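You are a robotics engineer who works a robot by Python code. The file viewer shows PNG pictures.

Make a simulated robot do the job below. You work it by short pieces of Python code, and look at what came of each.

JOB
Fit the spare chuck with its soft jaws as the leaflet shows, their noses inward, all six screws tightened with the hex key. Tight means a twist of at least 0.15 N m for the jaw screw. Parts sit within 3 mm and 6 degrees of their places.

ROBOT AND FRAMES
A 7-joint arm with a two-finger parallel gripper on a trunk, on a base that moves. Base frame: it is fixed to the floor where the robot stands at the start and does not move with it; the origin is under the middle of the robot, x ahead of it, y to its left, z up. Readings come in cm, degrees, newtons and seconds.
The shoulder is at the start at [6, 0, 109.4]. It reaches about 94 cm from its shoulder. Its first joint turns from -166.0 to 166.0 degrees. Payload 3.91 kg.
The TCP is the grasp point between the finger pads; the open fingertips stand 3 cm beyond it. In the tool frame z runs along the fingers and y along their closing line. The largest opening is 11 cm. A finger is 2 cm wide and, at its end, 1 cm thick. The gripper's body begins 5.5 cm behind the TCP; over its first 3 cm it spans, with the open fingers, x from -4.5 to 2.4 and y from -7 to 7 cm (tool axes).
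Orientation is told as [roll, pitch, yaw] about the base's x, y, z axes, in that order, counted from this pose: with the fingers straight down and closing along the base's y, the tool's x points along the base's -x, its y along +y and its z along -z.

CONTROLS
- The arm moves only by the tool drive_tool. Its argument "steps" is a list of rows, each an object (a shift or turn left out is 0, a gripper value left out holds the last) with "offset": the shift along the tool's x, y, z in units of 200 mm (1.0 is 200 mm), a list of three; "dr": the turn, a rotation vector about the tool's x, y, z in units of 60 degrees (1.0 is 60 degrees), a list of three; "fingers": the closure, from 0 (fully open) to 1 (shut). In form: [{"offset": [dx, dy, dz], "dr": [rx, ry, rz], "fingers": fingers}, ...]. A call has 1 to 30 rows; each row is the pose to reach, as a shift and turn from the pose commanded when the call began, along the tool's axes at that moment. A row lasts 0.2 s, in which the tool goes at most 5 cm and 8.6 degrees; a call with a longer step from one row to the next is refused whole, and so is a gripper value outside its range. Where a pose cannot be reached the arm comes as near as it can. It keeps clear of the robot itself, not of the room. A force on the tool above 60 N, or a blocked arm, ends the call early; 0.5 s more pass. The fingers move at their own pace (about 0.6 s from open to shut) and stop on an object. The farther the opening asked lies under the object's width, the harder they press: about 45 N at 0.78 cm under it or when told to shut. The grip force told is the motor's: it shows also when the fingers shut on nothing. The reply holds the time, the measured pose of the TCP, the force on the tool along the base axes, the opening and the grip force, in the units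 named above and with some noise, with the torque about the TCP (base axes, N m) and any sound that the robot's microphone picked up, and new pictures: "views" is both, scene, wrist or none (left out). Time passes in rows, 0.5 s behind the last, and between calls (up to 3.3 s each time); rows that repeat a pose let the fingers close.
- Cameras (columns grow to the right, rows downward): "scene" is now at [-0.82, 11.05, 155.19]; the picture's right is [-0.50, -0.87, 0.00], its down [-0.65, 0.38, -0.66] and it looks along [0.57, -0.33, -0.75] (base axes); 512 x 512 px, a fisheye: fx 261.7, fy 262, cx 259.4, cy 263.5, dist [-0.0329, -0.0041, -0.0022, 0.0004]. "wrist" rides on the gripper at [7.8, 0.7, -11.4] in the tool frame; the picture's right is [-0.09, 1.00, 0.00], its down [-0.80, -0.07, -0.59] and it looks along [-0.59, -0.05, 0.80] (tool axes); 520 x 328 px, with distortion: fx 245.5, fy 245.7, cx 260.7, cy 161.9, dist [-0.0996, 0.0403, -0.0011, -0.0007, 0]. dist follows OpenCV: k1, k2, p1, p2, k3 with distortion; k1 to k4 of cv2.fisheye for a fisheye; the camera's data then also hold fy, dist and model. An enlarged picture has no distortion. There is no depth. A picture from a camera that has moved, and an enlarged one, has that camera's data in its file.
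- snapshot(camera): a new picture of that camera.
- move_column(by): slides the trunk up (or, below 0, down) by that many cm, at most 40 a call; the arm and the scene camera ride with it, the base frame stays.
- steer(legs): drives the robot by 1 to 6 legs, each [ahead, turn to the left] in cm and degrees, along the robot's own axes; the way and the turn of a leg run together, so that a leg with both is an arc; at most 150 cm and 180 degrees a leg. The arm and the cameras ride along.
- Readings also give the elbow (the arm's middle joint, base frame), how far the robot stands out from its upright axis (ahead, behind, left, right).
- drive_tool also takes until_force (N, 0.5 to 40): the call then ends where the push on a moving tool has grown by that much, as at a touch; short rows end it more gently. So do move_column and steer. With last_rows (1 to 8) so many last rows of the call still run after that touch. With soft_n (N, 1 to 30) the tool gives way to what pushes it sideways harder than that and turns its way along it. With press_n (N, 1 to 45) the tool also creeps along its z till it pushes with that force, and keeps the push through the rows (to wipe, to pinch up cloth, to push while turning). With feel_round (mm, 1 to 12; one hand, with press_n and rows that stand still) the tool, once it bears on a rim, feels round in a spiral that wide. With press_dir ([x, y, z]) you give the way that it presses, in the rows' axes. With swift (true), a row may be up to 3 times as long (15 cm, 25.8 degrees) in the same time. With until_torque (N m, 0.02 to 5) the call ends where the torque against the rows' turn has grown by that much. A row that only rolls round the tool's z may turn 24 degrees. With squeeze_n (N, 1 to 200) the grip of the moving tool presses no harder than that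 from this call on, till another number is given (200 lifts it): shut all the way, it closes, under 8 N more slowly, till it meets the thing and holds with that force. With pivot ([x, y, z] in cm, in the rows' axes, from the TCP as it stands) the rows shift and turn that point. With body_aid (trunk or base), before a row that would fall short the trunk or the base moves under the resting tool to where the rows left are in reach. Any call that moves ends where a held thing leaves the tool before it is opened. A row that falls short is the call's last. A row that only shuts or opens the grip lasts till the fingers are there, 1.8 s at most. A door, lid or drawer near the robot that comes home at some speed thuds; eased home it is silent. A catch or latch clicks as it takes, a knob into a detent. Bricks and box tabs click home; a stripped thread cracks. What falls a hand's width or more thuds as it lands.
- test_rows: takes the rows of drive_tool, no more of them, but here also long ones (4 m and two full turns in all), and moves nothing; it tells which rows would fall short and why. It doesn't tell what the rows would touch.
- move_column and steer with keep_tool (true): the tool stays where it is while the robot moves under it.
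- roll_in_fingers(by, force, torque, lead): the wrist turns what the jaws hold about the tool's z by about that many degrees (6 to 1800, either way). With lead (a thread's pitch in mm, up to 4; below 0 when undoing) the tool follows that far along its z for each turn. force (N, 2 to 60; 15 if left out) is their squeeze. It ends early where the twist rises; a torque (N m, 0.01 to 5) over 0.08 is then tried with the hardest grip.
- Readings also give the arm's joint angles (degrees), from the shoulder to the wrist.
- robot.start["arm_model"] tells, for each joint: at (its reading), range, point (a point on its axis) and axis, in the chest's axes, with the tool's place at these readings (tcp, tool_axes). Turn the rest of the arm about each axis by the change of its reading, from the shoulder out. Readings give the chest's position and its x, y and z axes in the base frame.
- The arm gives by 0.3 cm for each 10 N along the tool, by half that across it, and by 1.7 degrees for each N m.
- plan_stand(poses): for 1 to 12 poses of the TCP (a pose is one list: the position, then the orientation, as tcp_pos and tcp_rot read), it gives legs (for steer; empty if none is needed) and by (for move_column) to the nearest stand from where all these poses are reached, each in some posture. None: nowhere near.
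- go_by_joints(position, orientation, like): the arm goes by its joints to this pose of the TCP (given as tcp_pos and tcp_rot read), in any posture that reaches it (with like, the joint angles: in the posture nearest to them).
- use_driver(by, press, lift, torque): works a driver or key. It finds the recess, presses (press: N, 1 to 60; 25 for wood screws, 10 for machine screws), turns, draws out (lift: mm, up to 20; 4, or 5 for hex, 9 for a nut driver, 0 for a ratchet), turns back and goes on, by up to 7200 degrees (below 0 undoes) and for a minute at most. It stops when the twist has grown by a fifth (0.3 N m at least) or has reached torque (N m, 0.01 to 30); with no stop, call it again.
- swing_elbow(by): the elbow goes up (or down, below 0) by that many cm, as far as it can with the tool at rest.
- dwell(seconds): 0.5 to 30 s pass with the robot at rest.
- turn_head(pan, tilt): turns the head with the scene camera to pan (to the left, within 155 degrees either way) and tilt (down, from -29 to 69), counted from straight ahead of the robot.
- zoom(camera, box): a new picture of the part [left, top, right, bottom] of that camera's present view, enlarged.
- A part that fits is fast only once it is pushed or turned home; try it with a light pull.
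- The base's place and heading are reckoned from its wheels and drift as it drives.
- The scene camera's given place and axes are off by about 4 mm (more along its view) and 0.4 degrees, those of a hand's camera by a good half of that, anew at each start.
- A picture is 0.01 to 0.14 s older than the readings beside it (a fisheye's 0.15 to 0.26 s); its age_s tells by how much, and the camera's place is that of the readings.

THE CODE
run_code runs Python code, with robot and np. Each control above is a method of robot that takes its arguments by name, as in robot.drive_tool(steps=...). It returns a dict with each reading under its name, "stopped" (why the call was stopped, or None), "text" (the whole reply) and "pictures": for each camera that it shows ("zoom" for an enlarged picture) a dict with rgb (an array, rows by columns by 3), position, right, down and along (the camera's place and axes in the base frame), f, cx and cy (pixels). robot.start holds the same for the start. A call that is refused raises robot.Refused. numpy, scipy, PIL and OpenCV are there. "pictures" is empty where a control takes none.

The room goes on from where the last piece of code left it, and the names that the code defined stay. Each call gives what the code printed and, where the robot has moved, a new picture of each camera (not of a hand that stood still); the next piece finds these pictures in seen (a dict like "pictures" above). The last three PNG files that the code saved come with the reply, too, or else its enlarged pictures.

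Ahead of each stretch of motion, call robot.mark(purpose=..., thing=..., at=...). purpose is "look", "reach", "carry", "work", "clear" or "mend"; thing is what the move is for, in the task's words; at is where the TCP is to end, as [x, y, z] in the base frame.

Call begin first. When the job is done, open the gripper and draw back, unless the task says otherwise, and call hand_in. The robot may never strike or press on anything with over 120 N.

Request:
begin()

```text
The code runs in /workdir/runs/start0.
clock: 0.0
tcp_pos: [31.32, -33.57, 113.18]
tcp_rot: [0.0, -0.1, 0.0]
force: [0.5, 0.9, -0.6]
wrist_torque: [-0.01, 0.0, 0.0]
finger_gap: 10.98
grasp_force: 0.1
joint angles: [39.6, 8.7, -14.8, 109.0, 2.5, 62.6, -55.4]
elbow: [12.62, -6.65, 146.47]
trunk travel left (down, up): [-53.9, 7.1]
robot x, y, heading: [0.03, 0.08, -0.0]
stands out: [36.9, 25.0, 25.8, 40.6]
chest position: [0.03, -0.05, 109.34]
chest axes: [[1.0, 0.0, 0.0], [0.0, 1.0, 0.0], [0.0, 0.0, 1.0]]
head pan, tilt: [-30.0, 48.9]
at 0 s; pictures: scene, wrist
```

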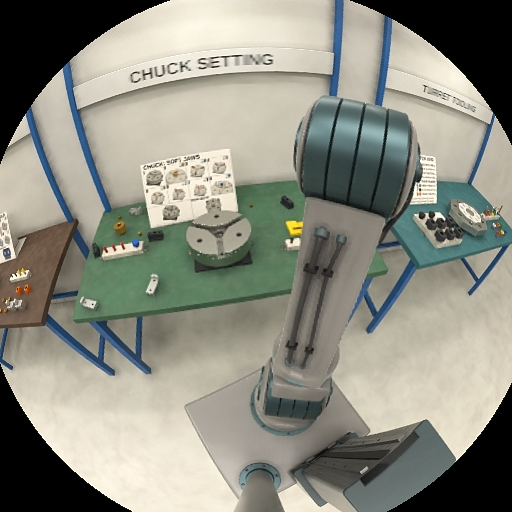

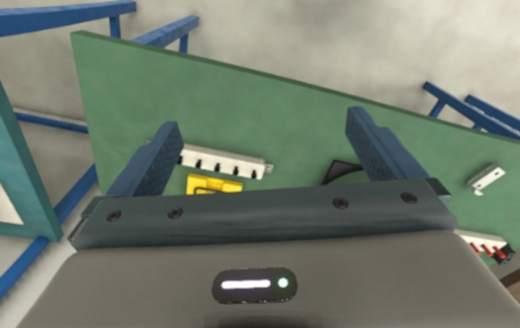

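```python
from PIL import Image
import cv2, json
print(robot.start.keys())
print({k:v for k,v in robot.start.items() if k not in('pictures','text')})
for c,p in robot.start['pictures'].items():
    print(c,{k:v for k,v in p.items() if k!='rgb'})
r=robot.zoom(camera='scene',box=[140,140,240,240])
print(r['text'])
print({k:v for k,v in r['pictures']['zoom'].items() if k!='rgb'}, r['pictures']['zoom']['rgb'].shape)
r2=robot.zoom(camera='scene',box=[70,190,200,320])
r3=robot.zoom(camera='scene',box=[175,180,315,320])
```

```text
dict_keys(['stopped', 'text', 'clock', 'tcp_pos', 'tcp_rot', 'force', 'wrist_torque', 'finger_gap', 'grasp_force', 'joint angles', 'elbow', 'trunk travel left (down, up)', 'robot x, y, heading', 'stands out', 'chest position', 'chest axes', 'head pan, tilt', 'pictures', 'arm_model'])
{'stopped': None, 'clock': 0.0, 'tcp_pos': [31.32, -33.57, 113.18], 'tcp_rot': [0.0, -0.1, 0.0], 'force': [0.5, 0.9, -0.6], 'wrist_torque': [-0.01, 0.0, 0.0], 'finger_gap': 10.98, 'grasp_force': 0.1, 'joint angles': [39.6, 8.7, -14.8, 109.0, 2.5, 62.6, -55.4], 'elbow': [12.62, -6.65, 146.47], 'trunk travel left (down, up)': [-53.9, 7.1], 'robot x, y, heading': [0.03, 0.08, -0.0], 'stands out': [36.9, 25.0, 25.8, 40.6], 'chest position': [0.03, -0.05, 109.34], 'chest axes': [[1.0, 0.0, 0.0], [0.0, 1.0, 0.0], [0.0, 0.0, 1.0]], 'head pan, tilt': [-30.0, 48.9], 'arm_model': {'at': [39.61, 8.7, -14.77, 109.03, 2.49, 62.58, -55.36], 'range': [[-164.0, 164.0], [-84.0, 118.0], [-147.0, 147.0], [2.0, 147.0], [-164.0, 164.0], [-115.0, 115.0], [-172.0, 172.0]], 'point': [[6.0, 0.0, -15.99], [6.0, 0.0, 0.01], [7.33, -1.1, 11.28], [12.59, -6.71, 37.02], [19.37, -16.22, 35.21], [31.37, -33.61, 24.25], [31.37, -33.61, 17.25]], 'axis': [[0.0, 0.0, -1.0], [0.6375, 0.7704, 0.0], [0.1165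, -0.0964, 0.9885], [0.8107, 0.5842, -0.0386], [0.5045, -0.7304, -0.4605], [0.8228, 0.5683, 0.0], [0.0, 0.0, -1.0]], 'slides': [False, False, False, False, False, False, False], 'tcp': [31.37, -33.61, 3.75], 'tool_axes': [[-1.0, 0.0001, 0.0], [0.0001, 1.0, 0.0], [0.0, 0.0, -1.0]]}}
scene {'position': array([ -0.82,  11.05, 155.19]), 'right': array([-0.5003, -0.8659,  0.    ]), 'down': array([-0.6526,  0.3771, -0.6572]), 'along': array([ 0.569 , -0.3287, -0.7537]), 'f': 261.7, 'cx': 259.4, 'cy': 263.5, 'fy': 262.0, 'dist': array([-0.0329, -0.0041, -0.0022,  0.0004]), 'model': 'fisheye', 'age_s': 0.195}
wrist {'position': array([ 23.64, -32.84, 124.64]), 'right': array([0.0885, 0.9961, 0.001 ]), 'down': array([ 0.8011, -0.0717,  0.5942]), 'along': array([ 0.5919, -0.0517, -0.8043]), 'f': 245.5, 'cx': 260.7, 'cy': 161.9, 'fy': 245.7, 'dist': array([-0.0996,  0.0403, -0.0011, -0.0007,  0.    ]), 'model': 'radial', 'age_s': 0.033}
4.12 times; it has an f, cx and cy of its own
{'position': array([ -0.82,  11.05, 155.19]), 'right': array([-0.5003, -0.8659,  0.    ]), 'down': array([-0.6526,  0.3771, -0.6572]), 'along': array([ 0.569 , -0.3287, -0.7537]), 'f': 1078.4, 'cx': 591.0, 'cy': 609.1, 'age_s': 0.195} (512, 512, 3)
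at 0 s; pictures: 002_zoom.png, 003_zoom.png, 004_zoom.png
```

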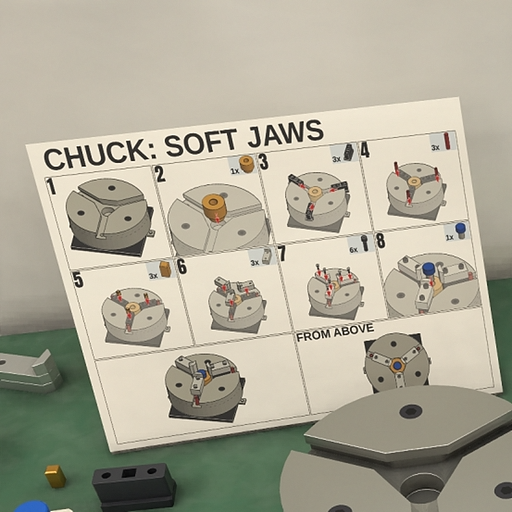

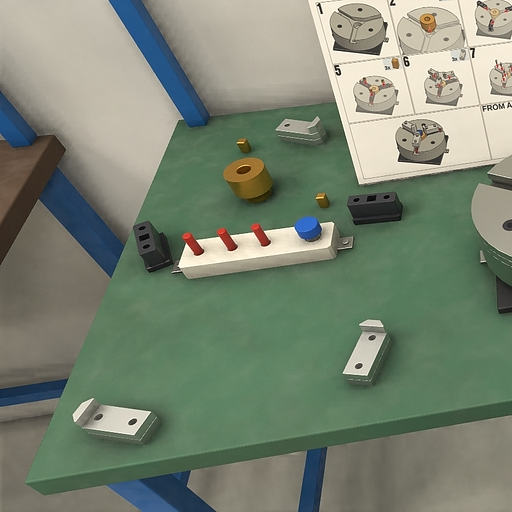

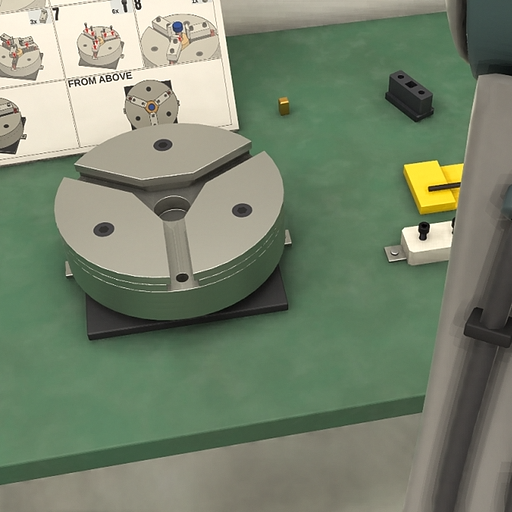

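```python
def zoom(cam,box,save=None,scale=1):
    r=robot.zoom(camera=cam,box=[float(b) for b in box])
    p=r['pictures']['zoom']
    if save:
        im=Image.fromarray(p['rgb'])
        if scale!=1: im=im.resize((int(im.width*scale),int(im.height*scale)),Image.LANCZOS)
        im.save(save)
    return p
a=zoom('scene',[142,155,192,205],'a.png',2)
b=zoom('scene',[187,150,237,200],'b.png',2)
c=zoom('scene',[155,180,220,245],'c.png',2)
print(a['f'])
```

```text
1910.0
at 0 s; pictures: a.png, b.png, c.png
```

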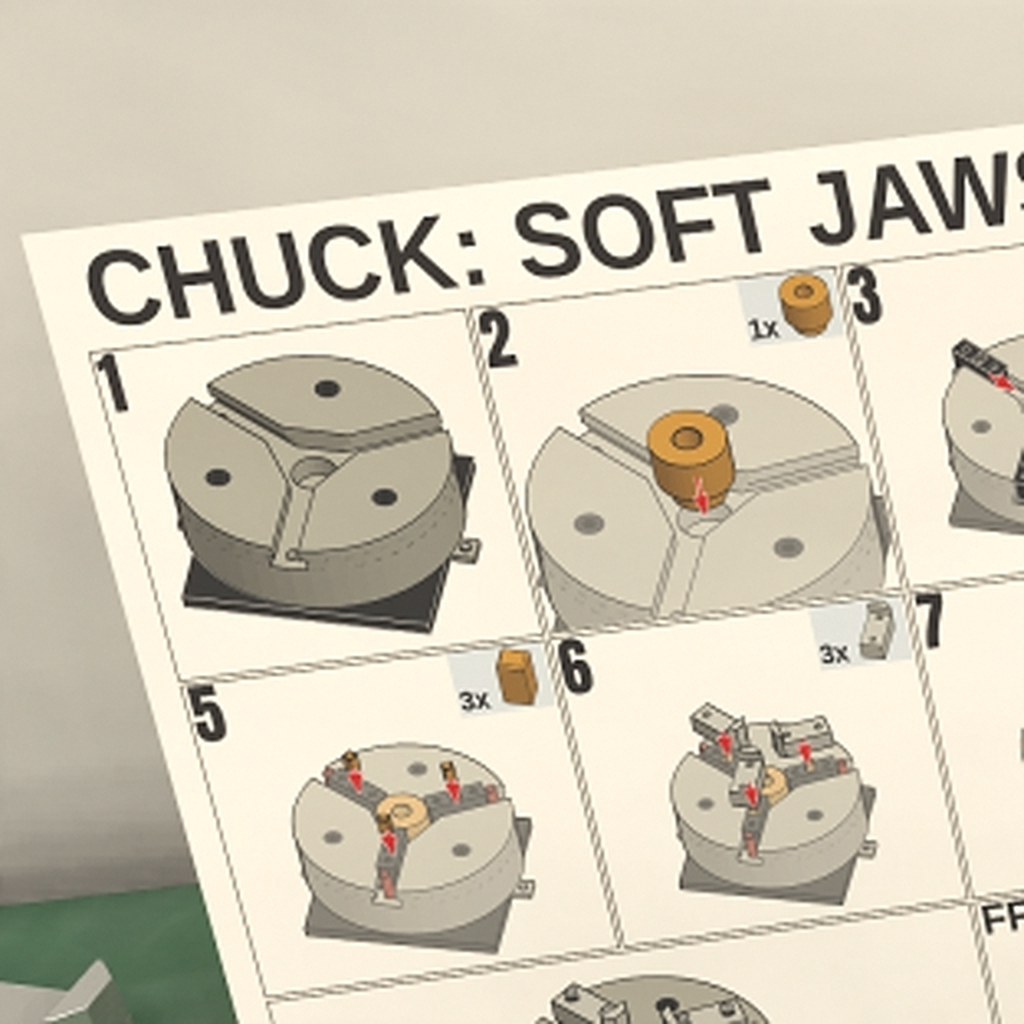

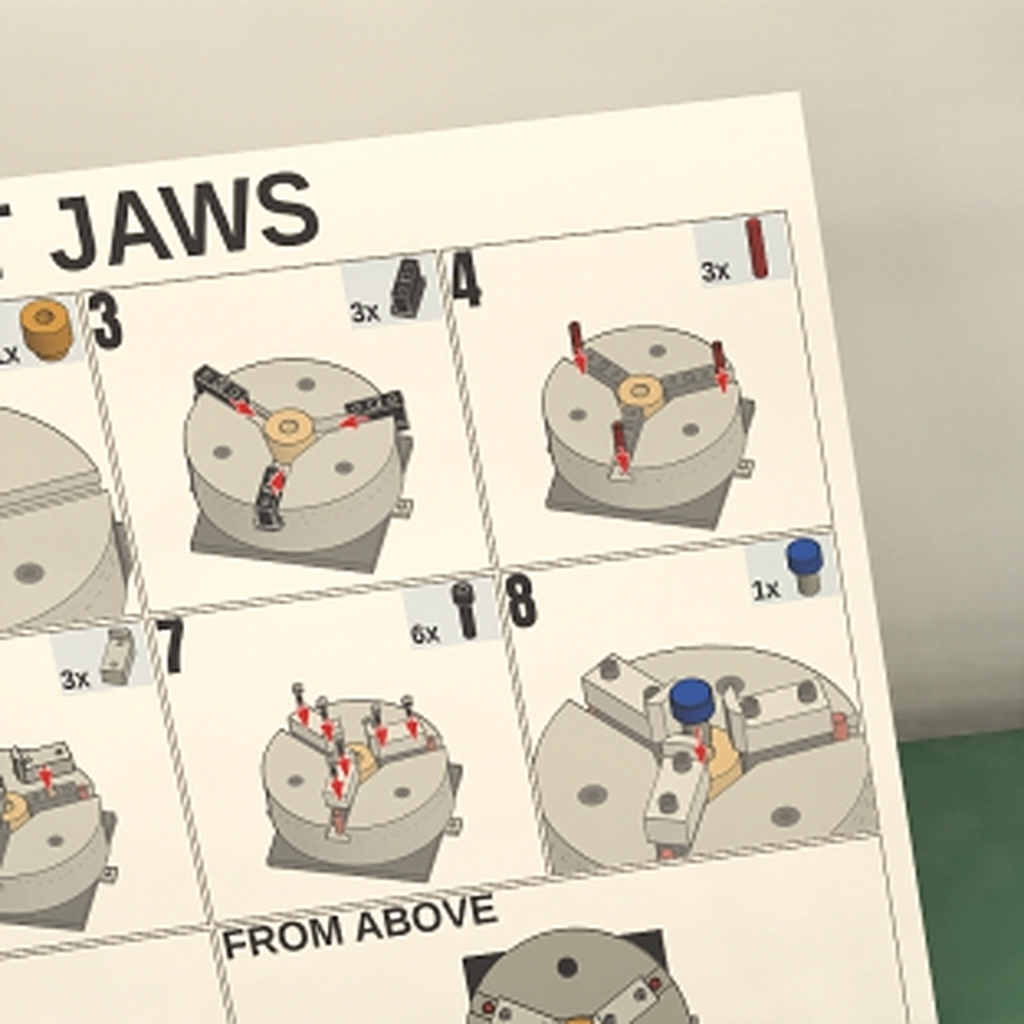

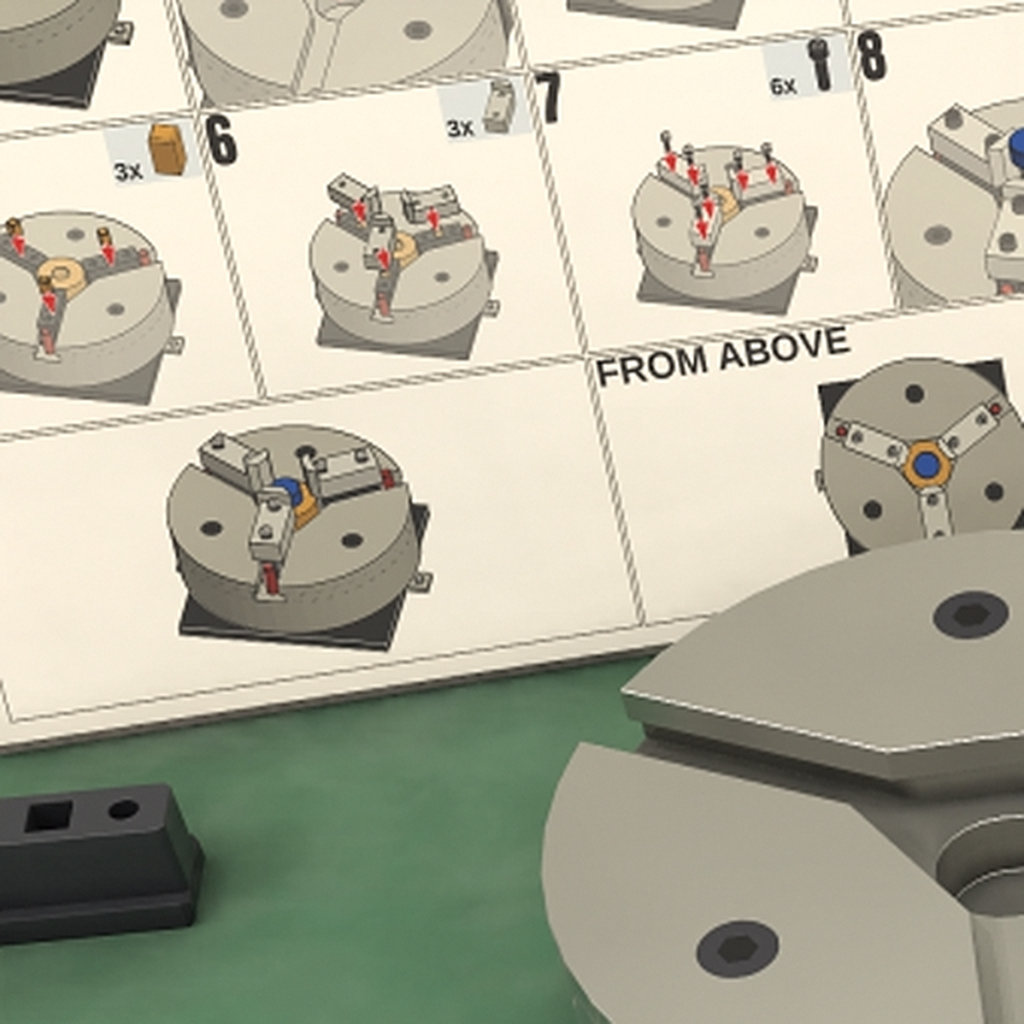

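```python
Z={}
Z['s_chuck']=zoom('scene',[180,200,265,285],'a.png',2)
Z['w_rack']=zoom('wrist',[160,120,290,210],'b.png',2)
Z['w_right']=zoom('wrist',[420,140,520,290],'c.png',2)
for k in Z: print(k,Z[k]['rgb'].shape,Z[k]['f'],Z[k]['cx'],Z[k]['cy'])
```

```text
s_chuck (512, 512, 3) 1491.3 479.5 383.8
w_rack (327, 520, 3) 877.7 390.8 152.0
w_right (327, 520, 3) 502.5 -62.9 46.8
at 0 s; pictures: a.png, b.png, c.png
```

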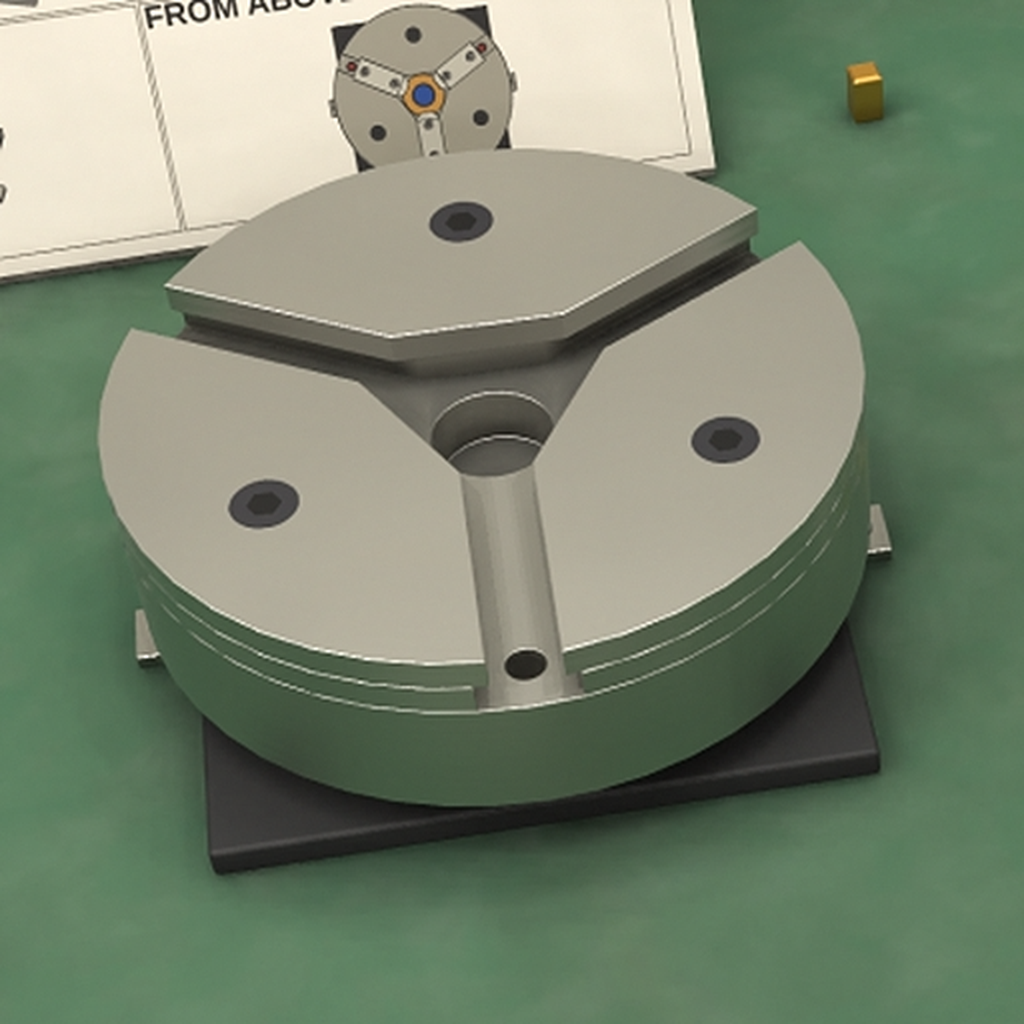

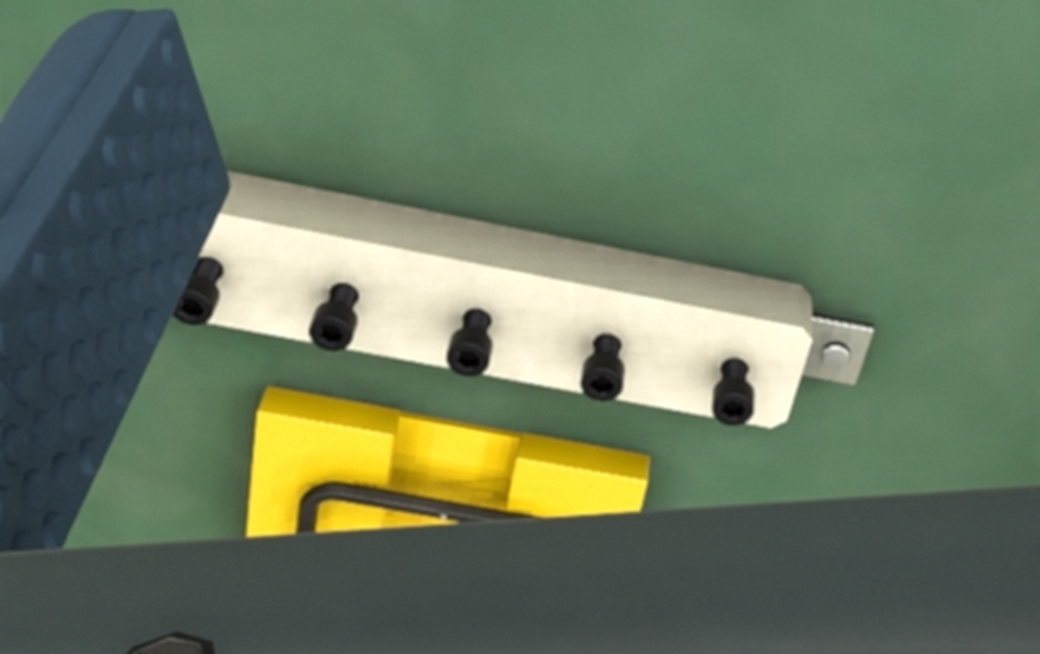

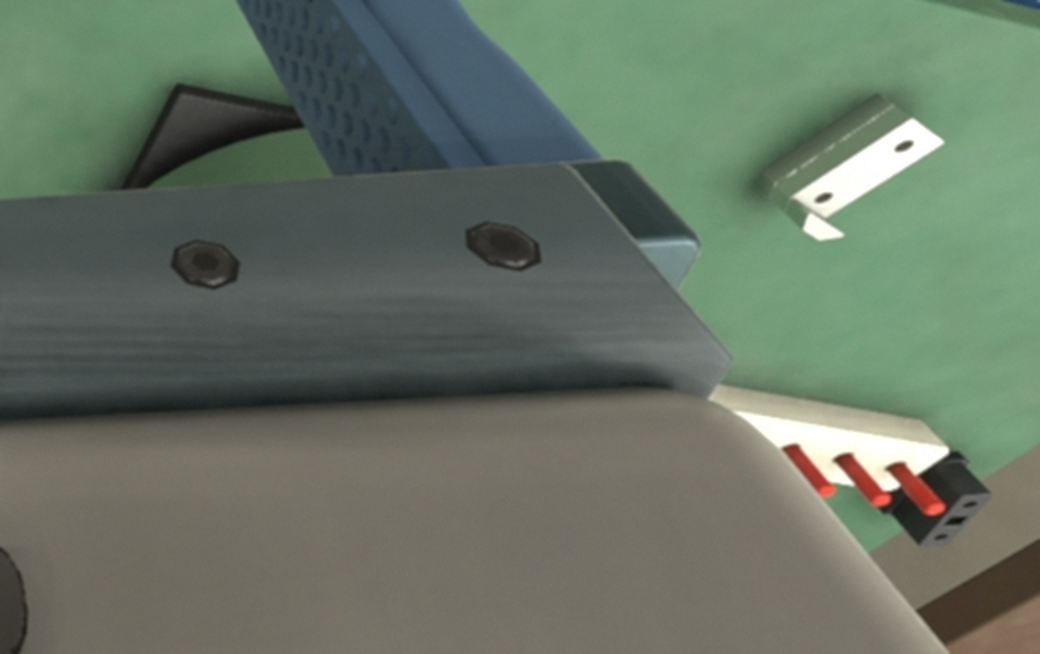

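```python
Z['s_l1']=zoom('scene',[88,195,168,275],'a.png',2)
Z['s_l2']=zoom('scene',[75,255,165,325],'b.png',2)
Z['s_r']=zoom('scene',[240,180,320,260],'c.png',2)
for k in Z: print(k,Z[k]['rgb'].shape,Z[k]['f'],Z[k]['cx'],Z[k]['cy'])
```

```text
s_chuck (512, 512, 3) 1491.3 479.5 383.8
w_rack (327, 520, 3) 877.7 390.8 152.0
w_right (327, 520, 3) 502.5 -62.9 46.8
s_l1 (512, 512, 3) 1148.2 932.1 411.7
s_l2 (512, 512, 3) 985.3 885.7 128.1
s_r (512, 512, 3) 1576.5 122.9 532.9
at 0 s; pictures: a.png, b.png, c.png
```

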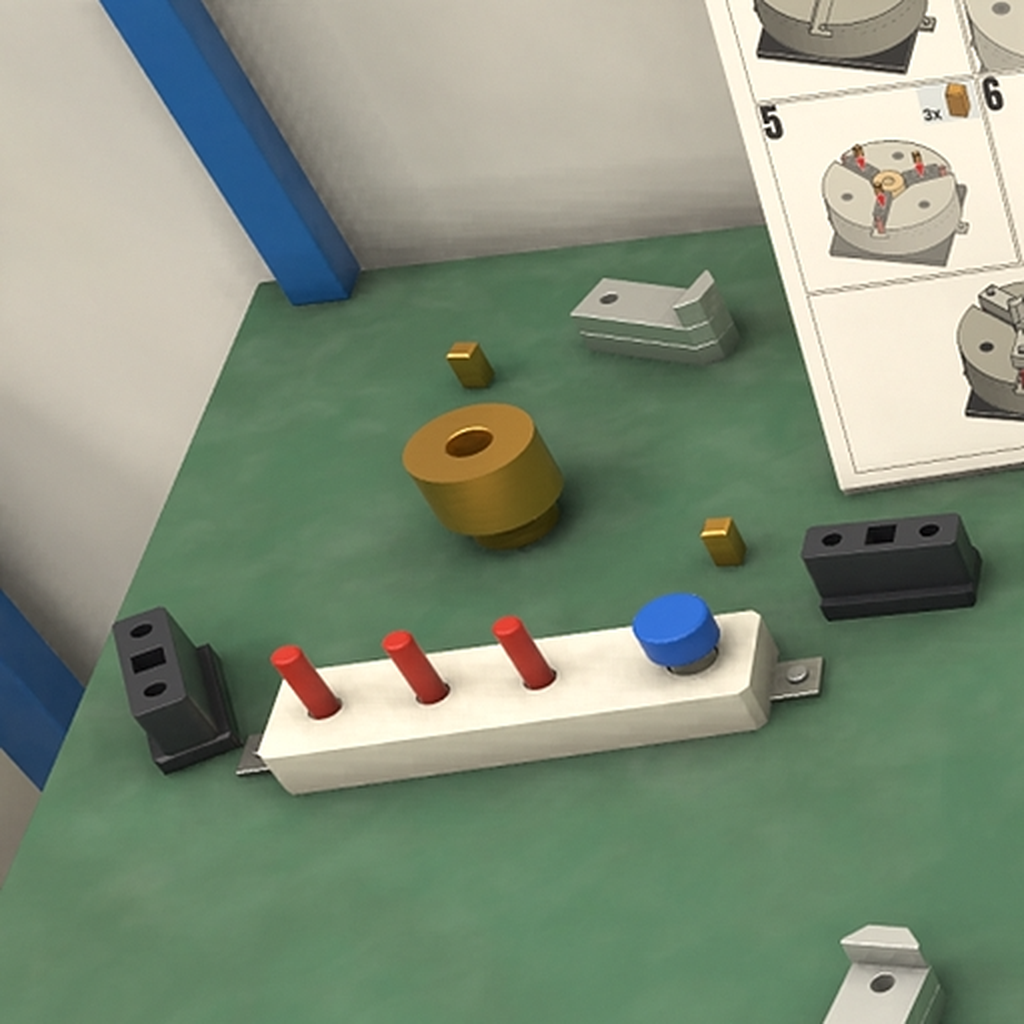

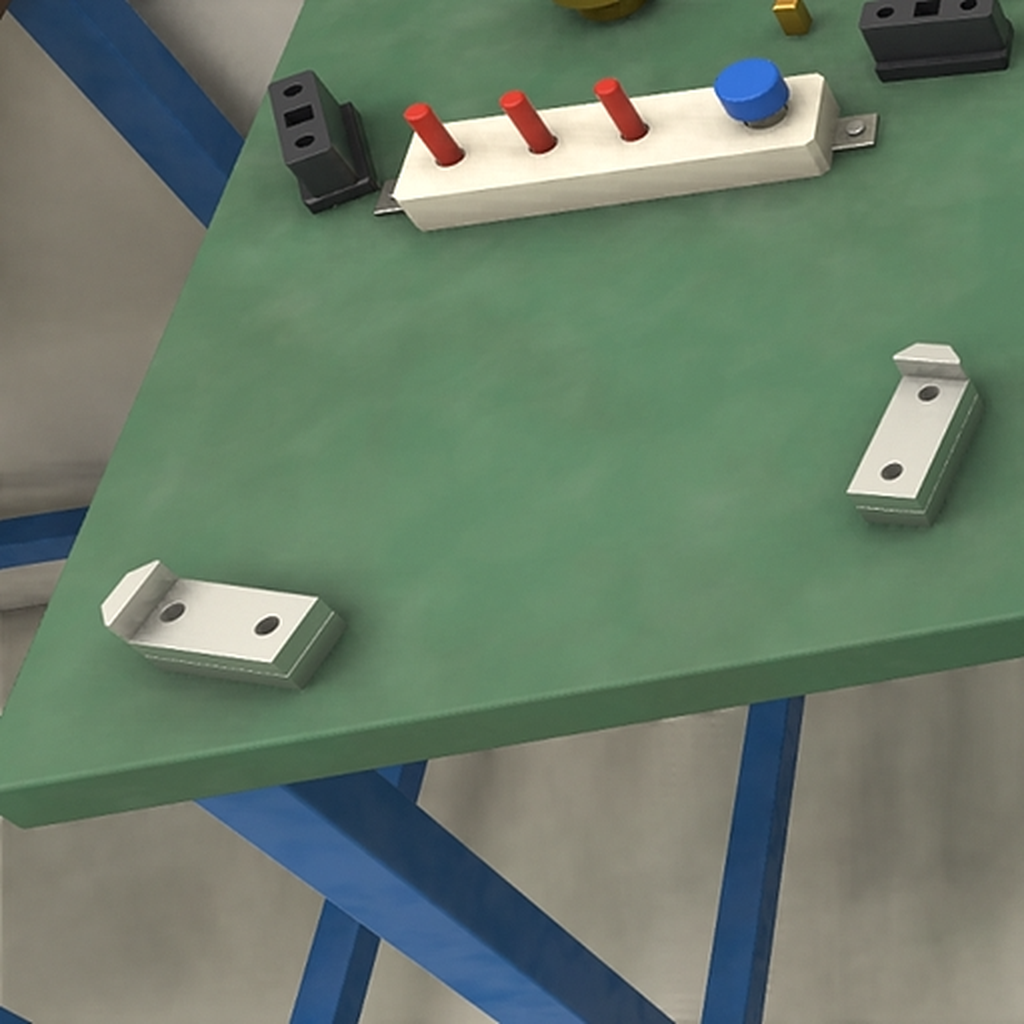

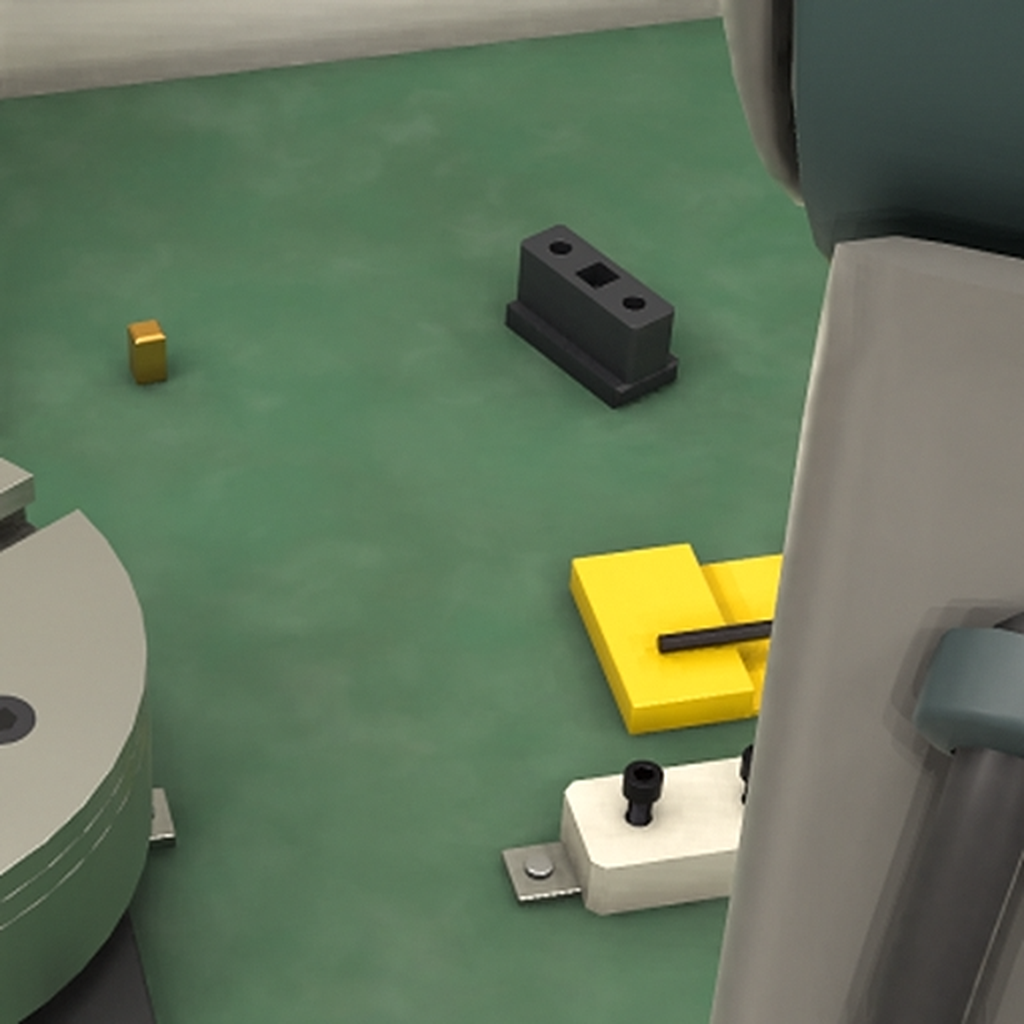

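```python
def ray(p,u,v):
    if 'dist' in p and p.get('model')=='fisheye':
        K=np.array([[p['f'],0,p['cx']],[0,p['fy'],p['cy']],[0,0,1]])
        x,y=cv2.fisheye.undistortPoints(np.array([[[u,v]]],float),K,np.array(p['dist']))[0,0]
    elif 'dist' in p:
        K=np.array([[p['f'],0,p['cx']],[0,p['fy'],p['cy']],[0,0,1]])
        x,y=cv2.undistortPoints(np.array([[[u,v]]],float),K,np.array(p['dist']))[0,0]
    else:
        x,y=(u-p['cx'])/p['f'],(v-p['cy'])/p['f']
    d=x*p['right']+y*p['down']+p['along']
    return np.array(p['position'],float),d/np.linalg.norm(d)
def ray2(p,u,v,s=2): return ray(p,(u+.5)/s-.5,(v+.5)/s-.5)
def tri(rays):
    A=np.zeros((3,3));b=np.zeros(3)
    for o,d in rays:
        M=np.eye(3)-np.outer(d,d);A+=M;b+=M@o
    X=np.linalg.solve(A,b)
    return X,[float(np.linalg.norm(np.cross(X-o,d))) for o,d in rays]
def onz(r,z):
    o,d=r; return o+d*(z-o[2])/d[2]
np.set_printoptions(precision=2,suppress=True,linewidth=150)
print('screw',tri([ray2(Z['s_r'],642,772),ray2(Z['w_rack'],733,407)]))
print('rivet',tri([ray2(Z['s_r'],538,864),ray2(Z['w_rack'],836,353)]))
print('tabcorner',tri([ray2(Z['s_r'],502,850),ray2(Z['w_rack'],857,386)]))
print('jaw h1',tri([ray2(Z['s_l2'],891,471),ray2(Z['w_right'],904,146)]))
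print('jaw h2',tri([ray2(Z['s_l2'],928,393),ray2(Z['w_right'],823,198)]))
print('yellow',tri([ray2(Z['s_r'],632,707),ray2(Z['w_rack'],646,483)]))
print('yellowb',tri([ray2(Z['s_r'],632,733),ray2(Z['w_rack'],650,456)]))
print('plate',tri([ray2(Z['s_chuck'],878,754),ray2(Z['w_right'],180,92)]))
print('pin',tri([ray2(Z['s_l2'],417,111),ray2(Z['w_right'],935,508)]))
```

```text
screw (array([ 57.04, -37.23,  84.39]), [0.10118340035237762, 0.10118340035237813])
rivet (array([ 58.  , -34.12,  80.9 ]), [0.09687593383326946, 0.09687593383326673])
tabcorner (array([ 59.36, -33.55,  80.8 ]), [0.0035967839071807456, 0.0035967839071516846])
jaw h1 (array([63.05, 19.82, 82.38]), [0.14069747853442122, 0.140697478534429])
jaw h2 (array([66.66, 17.27, 82.34]), [0.14502802977779705, 0.14502802977778143])
yellow (array([ 62.28, -40.73,  81.56]), [0.03488227329313987, 0.034882273293122906])
yellowb (array([ 61.93, -40.61,  80.66]), [0.057548804785298016, 0.057548804785286914])
plate (array([ 57.04, -19.25,  81.06]), [0.00318777198061834, 0.0031877719806210833])
pin (array([94.12, 34.58, 85.71]), [0.136537346571467, 0.13653734657143546])
at 0 s; pictures: none, as the robot has not moved
```

```python
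S0=robot.start['pictures']['scene']
zt=80.5
for n,(u,v) in dict(nl=(74,317),nr=(387,267),fl=(107,206),fr=(300,179)).items(): print(n,onz(ray(S0,u,v),zt))
W0=robot.start['pictures']['wrist']
print('w corner',onz(ray(W0,71,37),zt),onz(ray(W0,519,131),zt))
print('edge',onz(ray2(Z['s_l2'],0,792),zt),onz(ray2(Z['s_l2'],1023,617),zt))
L=Z['s_l1']
print('bush top',onz(ray2(L,469,441),zt+4.0), 'bush bottom',onz(ray2(L,515,530),zt))
print('key1',onz(ray2(L,478,380),zt),'key2',onz(ray2(L,729,557),zt),'key3',onz(ray2(Z['s_r'],150,374),zt))
print('slider1',onz(ray2(L,148,659),zt+3),'slider2',onz(ray2(L,880,534),zt+3),'slider3',onz(ray2(Z['s_r'],597,274),zt+3))
print('jawfar',onz(ray2(L,609,298),82.3),'jawnear',onz(ray2(Z['s_l2'],173,611),82.3),onz(ray2(Z['s_l2'],267,625),82.3))
print('plug',onz(ray2(L,674,618),85))
C=Z['s_chuck']
for z in (86,87,88,89):
    P=[onz(ray2(C,*q),z) for q in [(461,221),(264,503),(725,439)]]
    print(z,np.mean(P,0),[np.linalg.norm(P[i]-P[i-1]) for i in range(3)])
print('plate',[onz(ray2(C,*q),zt) for q in [(217,873),(879,771)]])
print('leaflet',onz(ray2(L,843,492),zt),onz(ray2(C,716,172),zt))
print(robot.plan_stand.__doc__)
```

```text
nl [67.87 55.36 80.5 ]
nr [ 27.7  -65.94  80.5 ]
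fl [137.14  32.3   80.5 ]
fr [ 98.81 -72.96  80.5 ]
w corner [ 27.13 -65.34  80.5 ] [52.92 21.06 80.5 ]
edge [66.61 55.3  80.5 ] [53.87 16.98 80.5 ]
bush top [106.94  25.83  84.5 ] bush bottom [104.77  25.77  80.5 ]
key1 [118.04  25.51  80.5 ] key2 [97.57 17.19 80.5 ] key3 [ 88.35 -36.14  80.5 ]
slider1 [99.62 40.63 83.5 ] slider2 [91.73 10.51 83.5 ] slider3 [ 81.68 -52.26  83.5 ]
jawfar [119.06  18.11  82.3 ] jawnear [70.88 47.98 82.3 ] [68.13 44.57 82.3 ]
plug [88.78 19.79 85.  ]
86 [ 75.02 -13.72  86.  ] [np.float64(15.592614050133156), np.float64(15.659175071471877), np.float64(15.539095375526522)]
87 [ 73.92 -13.36  87.  ] [np.float64(15.36725469111982), np.float64(15.432853708970487), np.float64(15.314509519542609)]
88 [ 72.82 -13.01  88.  ] [np.float64(15.141895332106472), np.float64(15.206532346469082), np.float64(15.089923663558702)]
89 [ 71.73 -12.65  89.  ] [np.float64(14.916535973093122), np.float64(14.980210983967677), np.float64(14.865337807574797)]
plate [array([63.66,  1.45, 80.5 ]), array([ 56.79, -19.15,  80.5 ])]
leaflet [99.63 11.28 80.5 ] [ 88.02 -28.96  80.5 ]
None
at 0 s; pictures: none, as the robot has not moved
```

```python
Image.fromarray(S0['rgb'][330:512,160:490]).resize((1320,728),Image.LANCZOS).save('a.png')
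th=np.radians(-18.2)
eu=np.array([np.cos(th),np.sin(th),0]);ev=np.array([-np.sin(th),np.cos(th),0])
def uv(p): return np.array([p[0]*eu[0]+p[1]*eu[1],p[0]*ev[0]+p[1]*ev[1]])
def xy(u,v,z): return u*eu+v*ev+np.array([0,0,z])
parts=dict(bush=(105,25.8),key1=(118,25.5),key2=(97.6,17.2),key3=(88.4,-36.1),sl1=(99.6,40.6),sl2=(91.7,10.5),sl3=(81.7,-52.3),jf=(117.5,16),jn1=(69.5,46.3),jn2=(65,18.5),scr=(57,-37),scr6=(51,-55),chuck=(73,-13))
for k,p in parts.items(): print(k,uv(p))
def ps(names):
    r=robot.plan_stand(poses=[[*parts[n],85,0,0,-18] for n in names])
    print(names,r['text'])
ps(['chuck'])
ps(['chuck','bush','sl1','sl2'])
ps(['chuck','jf','key1'])
ps(['chuck','jf','key1','sl3','key3','scr6','jn1'])
for z in (10,20,30): print(z,[onz(ray(S0,*q),z) for q in [(186,408),(256,371),(238,500),(369,434)]])
```

```text
bush [91.69 57.3 ]
key1 [104.13  61.08]
key2 [87.35 46.82]
key3 [95.25 -6.68]
sl1 [81.94 69.68]
sl2 [83.83 38.62]
sl3 [ 93.95 -24.17]
jf [106.62  51.9 ]
jn1 [51.56 65.69]
jn2 [55.97 37.88]
scr [ 65.7  -17.35]
scr6 [ 65.63 -36.32]
chuck [73.41 10.45]
['chuck'] legs: [[15.0, 0.0]]
by: 0.0
['chuck', 'bush', 'sl1', 'sl2'] legs: [[0.0, 18.4], [47.43, 0.0], [0.0, -18.4]]
by: 0.0
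['chuck', 'jf', 'key1'] legs: [[0.0, 20.6], [64.08, 0.0], [0.0, -35.6]]
by: -20.0
['chuck', 'jf', 'key1', 'sl3', 'key3', 'scr6', 'jn1'] legs: [[0.0, 8.1], [53.03, 0.0], [0.0, -8.1]]
by: -20.0
10 [array([37.58, 35.64, 10.  ]), array([ 39.64, -10.08,  10.  ]), array([-23.32,  36.59,  10.  ]), array([-29.69, -42.25,  10.  ])]
20 [array([34.93, 33.95, 20.  ]), array([36.85, -8.63, 20.  ]), array([-21.77,  34.83,  20.  ]), array([-27.7 , -38.57,  20.  ])]
30 [array([32.29, 32.25, 30.  ]), array([34.06, -7.17, 30.  ]), array([-20.22,  33.07,  30.  ]), array([-25.71, -34.9 ,  30.  ])]
at 0 s; pictures: scene, wrist, a.png
```

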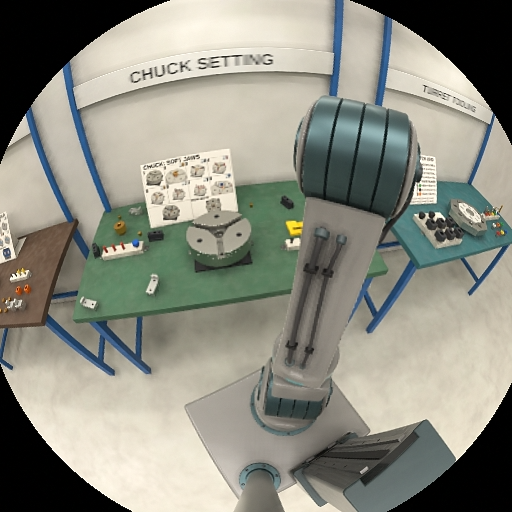

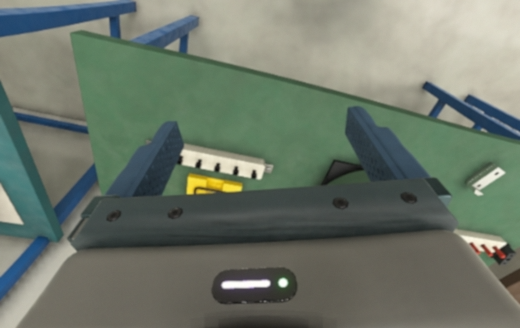

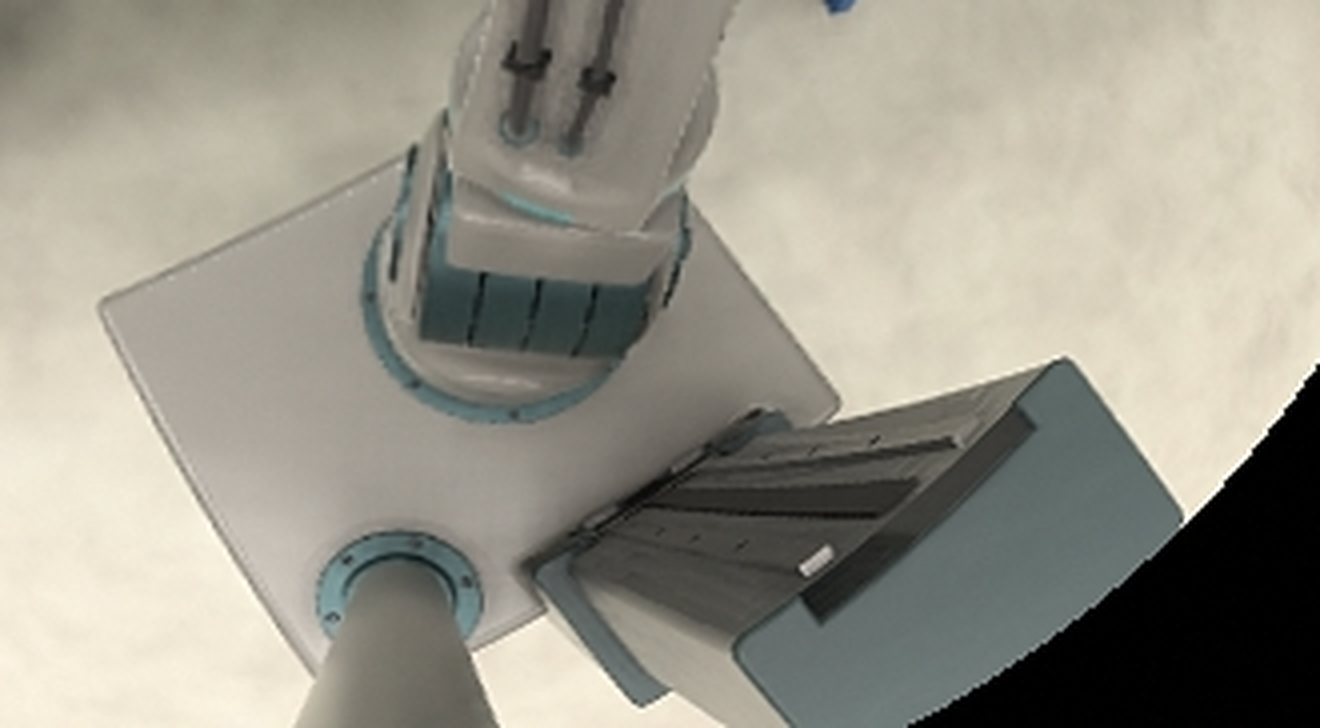

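```python
from scipy.spatial.transform import Rotation as Rot
from scipy.optimize import least_squares
AM=robot.start['arm_model']
q0=np.array(AM['at']);PT=np.array(AM['point']);AX=np.array(AM['axis']);AX/=np.linalg.norm(AX,axis=1)[:,None]
RNG=np.array(AM['range'])
Rbase=np.diag([-1.,1,-1])
def R_of(rpy): return Rot.from_euler('xyz',rpy,degrees=True).as_matrix()@Rbase
def rpy_of(R): return Rot.from_matrix(R@Rbase.T).as_euler('xyz',degrees=True)
def fk(q,pts=False):
    R=np.eye(3);t=np.zeros(3);P=[]
    for i in range(7):
        P.append(R@PT[i]+t)
        Ri=Rot.from_rotvec(AX[i]*np.radians(q[i]-q0[i])).as_matrix()
        ti=PT[i]-Ri@PT[i]
        t=R@ti+t;R=R@Ri
    out=(R@np.array(AM['tcp'])+t,R@np.array(AM['tool_axes']).T)
    return out+(np.array(P),) if pts else out
def ik(p,R,qi):
    def f(q):
        a,b=fk(q)
        return np.r_[a-p,30*Rot.from_matrix(b@R.T).as_rotvec(),0.002*(q-qi)]
    s=least_squares(f,np.clip(qi,RNG[:,0]+.1,RNG[:,1]-.1),bounds=(RNG[:,0],RNG[:,1]))
    return s.x,np.linalg.norm(s.fun[:6])
for r in (16,18,20,22,25,30,40,60,68,70,72,73,74):
    q,e=ik(np.array([6+r,0,86-109.3]),R_of([0,0,0]),np.array([0,30,0,100,0,50,0.]))
    print(r,q,round(e,2))
for z in (93,): print(z,[onz(ray(S0,*q),z) for q in [(186,406),(262,367),(238,498),(369,432),(291,471),(349,433)]])
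def rows_to(cur_p,cur_R,poses,fingers=None):
    rows=[]
    for i,(p,R) in enumerate(poses):
        d=dict(offset=(cur_R.T@(np.array(p)-cur_p)/20).tolist(),dr=(np.degrees(Rot.from_matrix(cur_R.T@R).as_rotvec())/60).tolist())
        if fingers is not None and fingers[i] is not None: d['fingers']=float(fingers[i])
        rows.append(d)
    return rows
p0=np.array(robot.start['tcp_pos']);R0=R_of(robot.start['tcp_rot'])
for r in (18,20,22,24,26,70,72,73):
  for yaw in (0,180):
    t=robot.test_rows(steps=rows_to(p0,R0,[((40,0,100),R_of([0,0,yaw/2])),((6+r,0,100),R_of([0,0,yaw])),((6+r,0,87),R_of([0,0,yaw]))]))
    print(r,yaw,t['text'][:300])
```

```text
16 [-39.46  40.95 -42.74 147.    67.08  29.27 -64.9 ] 9.81
18 [-34.17  37.14 -36.94 147.    63.59  24.16 -61.68] 8.18
20 [-27.89  33.91 -30.09 147.    59.01  19.21 -57.41] 6.55
22 [-20.83  31.39 -22.44 147.    52.63  14.59 -51.39] 4.91
25 [ -9.54  29.01 -10.26 147.    35.42   8.6  -34.79] 2.45
30 [ -0.01  28.99   0.   143.57   0.01   7.45  -0.01] 0.0
40 [ -0.01  34.96  -0.   125.74   0.01  19.3   -0.  ] 0.0
60 [-0.   53.54  0.01 82.05  0.   44.42  0.01] 0.0
68 [ 0.   65.63  0.01 55.84 -0.   58.53  0.01] 0.0
70 [ 0.   69.99  0.01 46.56 -0.01 63.45  0.01] 0.0
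72 [ 0.   76.03  0.02 33.8  -0.01 70.17  0.01] 0.0
73 [ 0.01 81.17  0.03 23.01 -0.02 75.81  0.01] 0.01
74 [ 0.11 86.41  1.04 12.05 -1.04 80.96  0.12] 0.55
93 [array([16.1 , 21.36, 93.  ]), array([16.7,  0.2, 93. ]), array([-9.97, 21.71, 93.  ]), array([-12.75, -12.08,  93.  ]), array([-9.62,  8.12, 93.  ]), array([-9.57, -7.98, 93.  ])]
18 0 would fall short: row 2, 3 (row 2: joint 4 at its end (1 is at the shoulder); short by 7.9 cm and 0.0 degrees; the last pose is in reach with the trunk moved by -25.0 cm; with body_aid the robot looks for a place from which the rows are in reach)
18 180 would fall short: row 2, 3 (row 2: joint 4 at its end (1 is at the shoulder); short by 7.9 cm and 44.0 degrees; the last pose is in reach with the trunk moved by -25.0 cm; with body_aid the robot looks for a place from which the rows are in reach)
20 0 would fall short: row 2, 3 (row 2: joint 4 at its end (1 is at the shoulder); short by 5.9 cm and 0.0 degrees; the last pose is in reach with the trunk moved by -25.0 cm; with body_aid the robot looks for a place from which the rows are in reach)
20 180 would fall short: row 2, 3 (row 2: joint 4 at its end (1 is at the shoulder); short by 5.9 cm and 37.0 degrees; the last pose is in reach with the trunk moved by -25.0 cm; with body_aid the robot looks for a place from which the rows are in reach)
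22 0 would fall short: row 2, 3 (row 2: joint 4 at its end (1 is at the shoulder); short by 3.9 cm and 0.0 degrees; the last pose is in reach with the trunk moved by -20.0 cm; with body_aid the robot looks for a place from which the rows are in reach)
22 180 would fall short: row 2, 3 (row 2: joint 4 at its end (1 is at the shoulder); short by 3.9 cm and 28.0 degrees; the last pose is in reach with the trunk moved by -20.0 cm; with body_aid the robot looks for a place from which the rows are in reach)
24 0 would fall short: row 2, 3 (row 2: joint 4 at its end (1 is at the shoulder); short by 1.9 cm and 0.0 degrees; the last pose is in reach with the trunk moved by -20.0 cm; with body_aid the robot looks for a place from which the rows are in reach)
24 180 would fall short: row 2, 3 (row 2: joint 4 at its end (1 is at the shoulder); short by 1.9 cm and 16.0 degrees; the last pose is in reach with the trunk moved by -20.0 cm; with body_aid the robot looks for a place from which the rows are in reach)
26 0 would fall short: row 3 (row 3: joint 4 at its end (1 is at the shoulder); short by 12.5 cm and 0.0 degrees; the last pose is in reach with the trunk moved by -15.0 cm; with body_aid the robot looks for a place from which the rows are in reach)
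26 180 would fall short: row 3 (row 3: joint 4 at its end (1 is at the shoulder); short by 12.5 cm and 0.0 degrees; the last pose is in reach with the trunk moved by -15.0 cm; with body_aid the robot looks for a place from which the rows are in reach)
70 0 every row is in reach
70 180 every row is in reach
72 0 every row is in reach
72 180 every row is in reach
73 0 would fall short: row 2 (row 2: the arm is stretched; short by 0.5 cm and 0.0 degrees; another posture of the arm reaches the last pose; with body_aid the robot looks for a place from which the rows are in reach)
73 180 would fall short: row 2 (row 2: joint 7 at its end (1 is at the shoulder); short by 0.7 cm and 2.0 degrees; another posture of the arm reaches the last pose; with body_aid the robot looks for a place from which the rows are in reach)
at 0 s; pictures: scene, wrist
```

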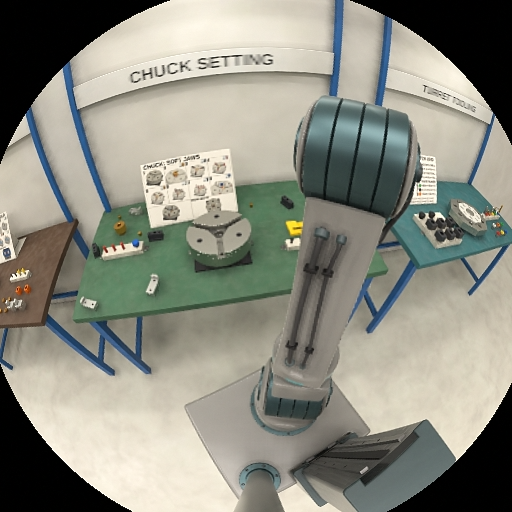

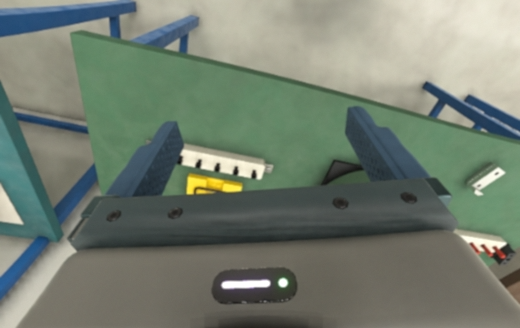

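```python
ST={}
def note(r):
    for k in ('tcp_pos','tcp_rot','joint angles','finger_gap','chest position','chest axes','robot x, y, heading','force'):
        if k in r: ST[k]=np.array(r[k],float)
    return r
def show(r,keys=('stopped','clock','tcp_pos','tcp_rot','force','wrist_torque','finger_gap','grasp_force')):
    print({k:r.get(k) for k in keys})
robot.mark(purpose='reach',thing='brass bush',at=[105,25.8,84])
r=note(robot.move_column(by=6));print(r['text'])
S1=robot.snapshot(camera='scene')['pictures']['scene']
r=note(robot.steer(legs=[[10,12],[33,0]]));print(r['text'])
```

```text
clock: 1.3
tcp_pos: [31.45, -33.6, 119.12]
tcp_rot: [0.0, -0.1, 0.0]
force: [0.5, 0.3, 0.1]
wrist_torque: [-0.03, 0.0, 0.0]
finger_gap: 10.98
grasp_force: 0.0
joint angles: [39.3, 8.7, -15.1, 109.0, 2.6, 62.6, -55.4]
elbow: [12.51, -6.68, 152.53]
trunk travel left (down, up): [-59.9, 1.1]
robot x, y, heading: [0.03, 0.08, -0.0]
stands out: [36.9, 25.0, 25.8, 40.6]
chest position: [0.09, 0.03, 115.46]
chest axes: [[1.0, 0.0, 0.0], [0.0, 1.0, 0.0], [0.0, 0.0, 1.0]]
head pan, tilt: [-30.0, 48.9]
clock: 4.5
tcp_pos: [79.95, -19.35, 119.18]
tcp_rot: [-0.1, 0.0, 11.4]
force: [0.9, 0.6, -0.7]
wrist_torque: [-0.04, 0.0, 0.01]
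finger_gap: 10.98
grasp_force: 0.0
joint angles: [39.3, 8.7, -15.1, 109.0, 2.5, 62.7, -55.4]
elbow: [56.12, 3.57, 152.37]
trunk travel left (down, up): [-59.9, 1.1]
robot x, y, heading: [42.57, 7.35, 11.1]
stands out: [36.9, 25.5, 25.8, 40.6]
chest position: [42.36, 7.32, 115.41]
chest axes: [[0.9803, 0.1974, -0.0003], [-0.1974, 0.9803, 0.0], [0.0003, 0.0, 1.0]]
head pan, tilt: [-30.0, 48.9]
at 4 s; pictures: scene, wrist
```

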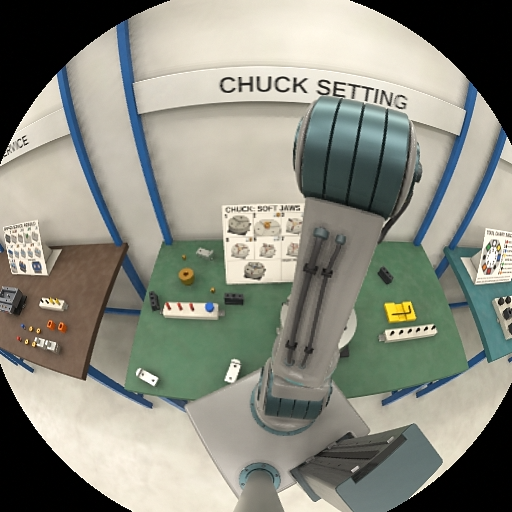

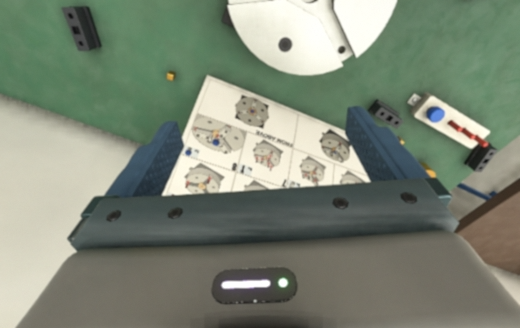

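```python
Z['s2_key']=zoom('scene',[372,285,442,355],'a.png',2)
Z['w2_leaf']=zoom('wrist',[160,80,360,200],'b.png',2)
Z['w2_chuck']=zoom('wrist',[225,0,395,90],'c.png',2)
```

```text
at 4 s; pictures: a.png, b.png, c.png
```

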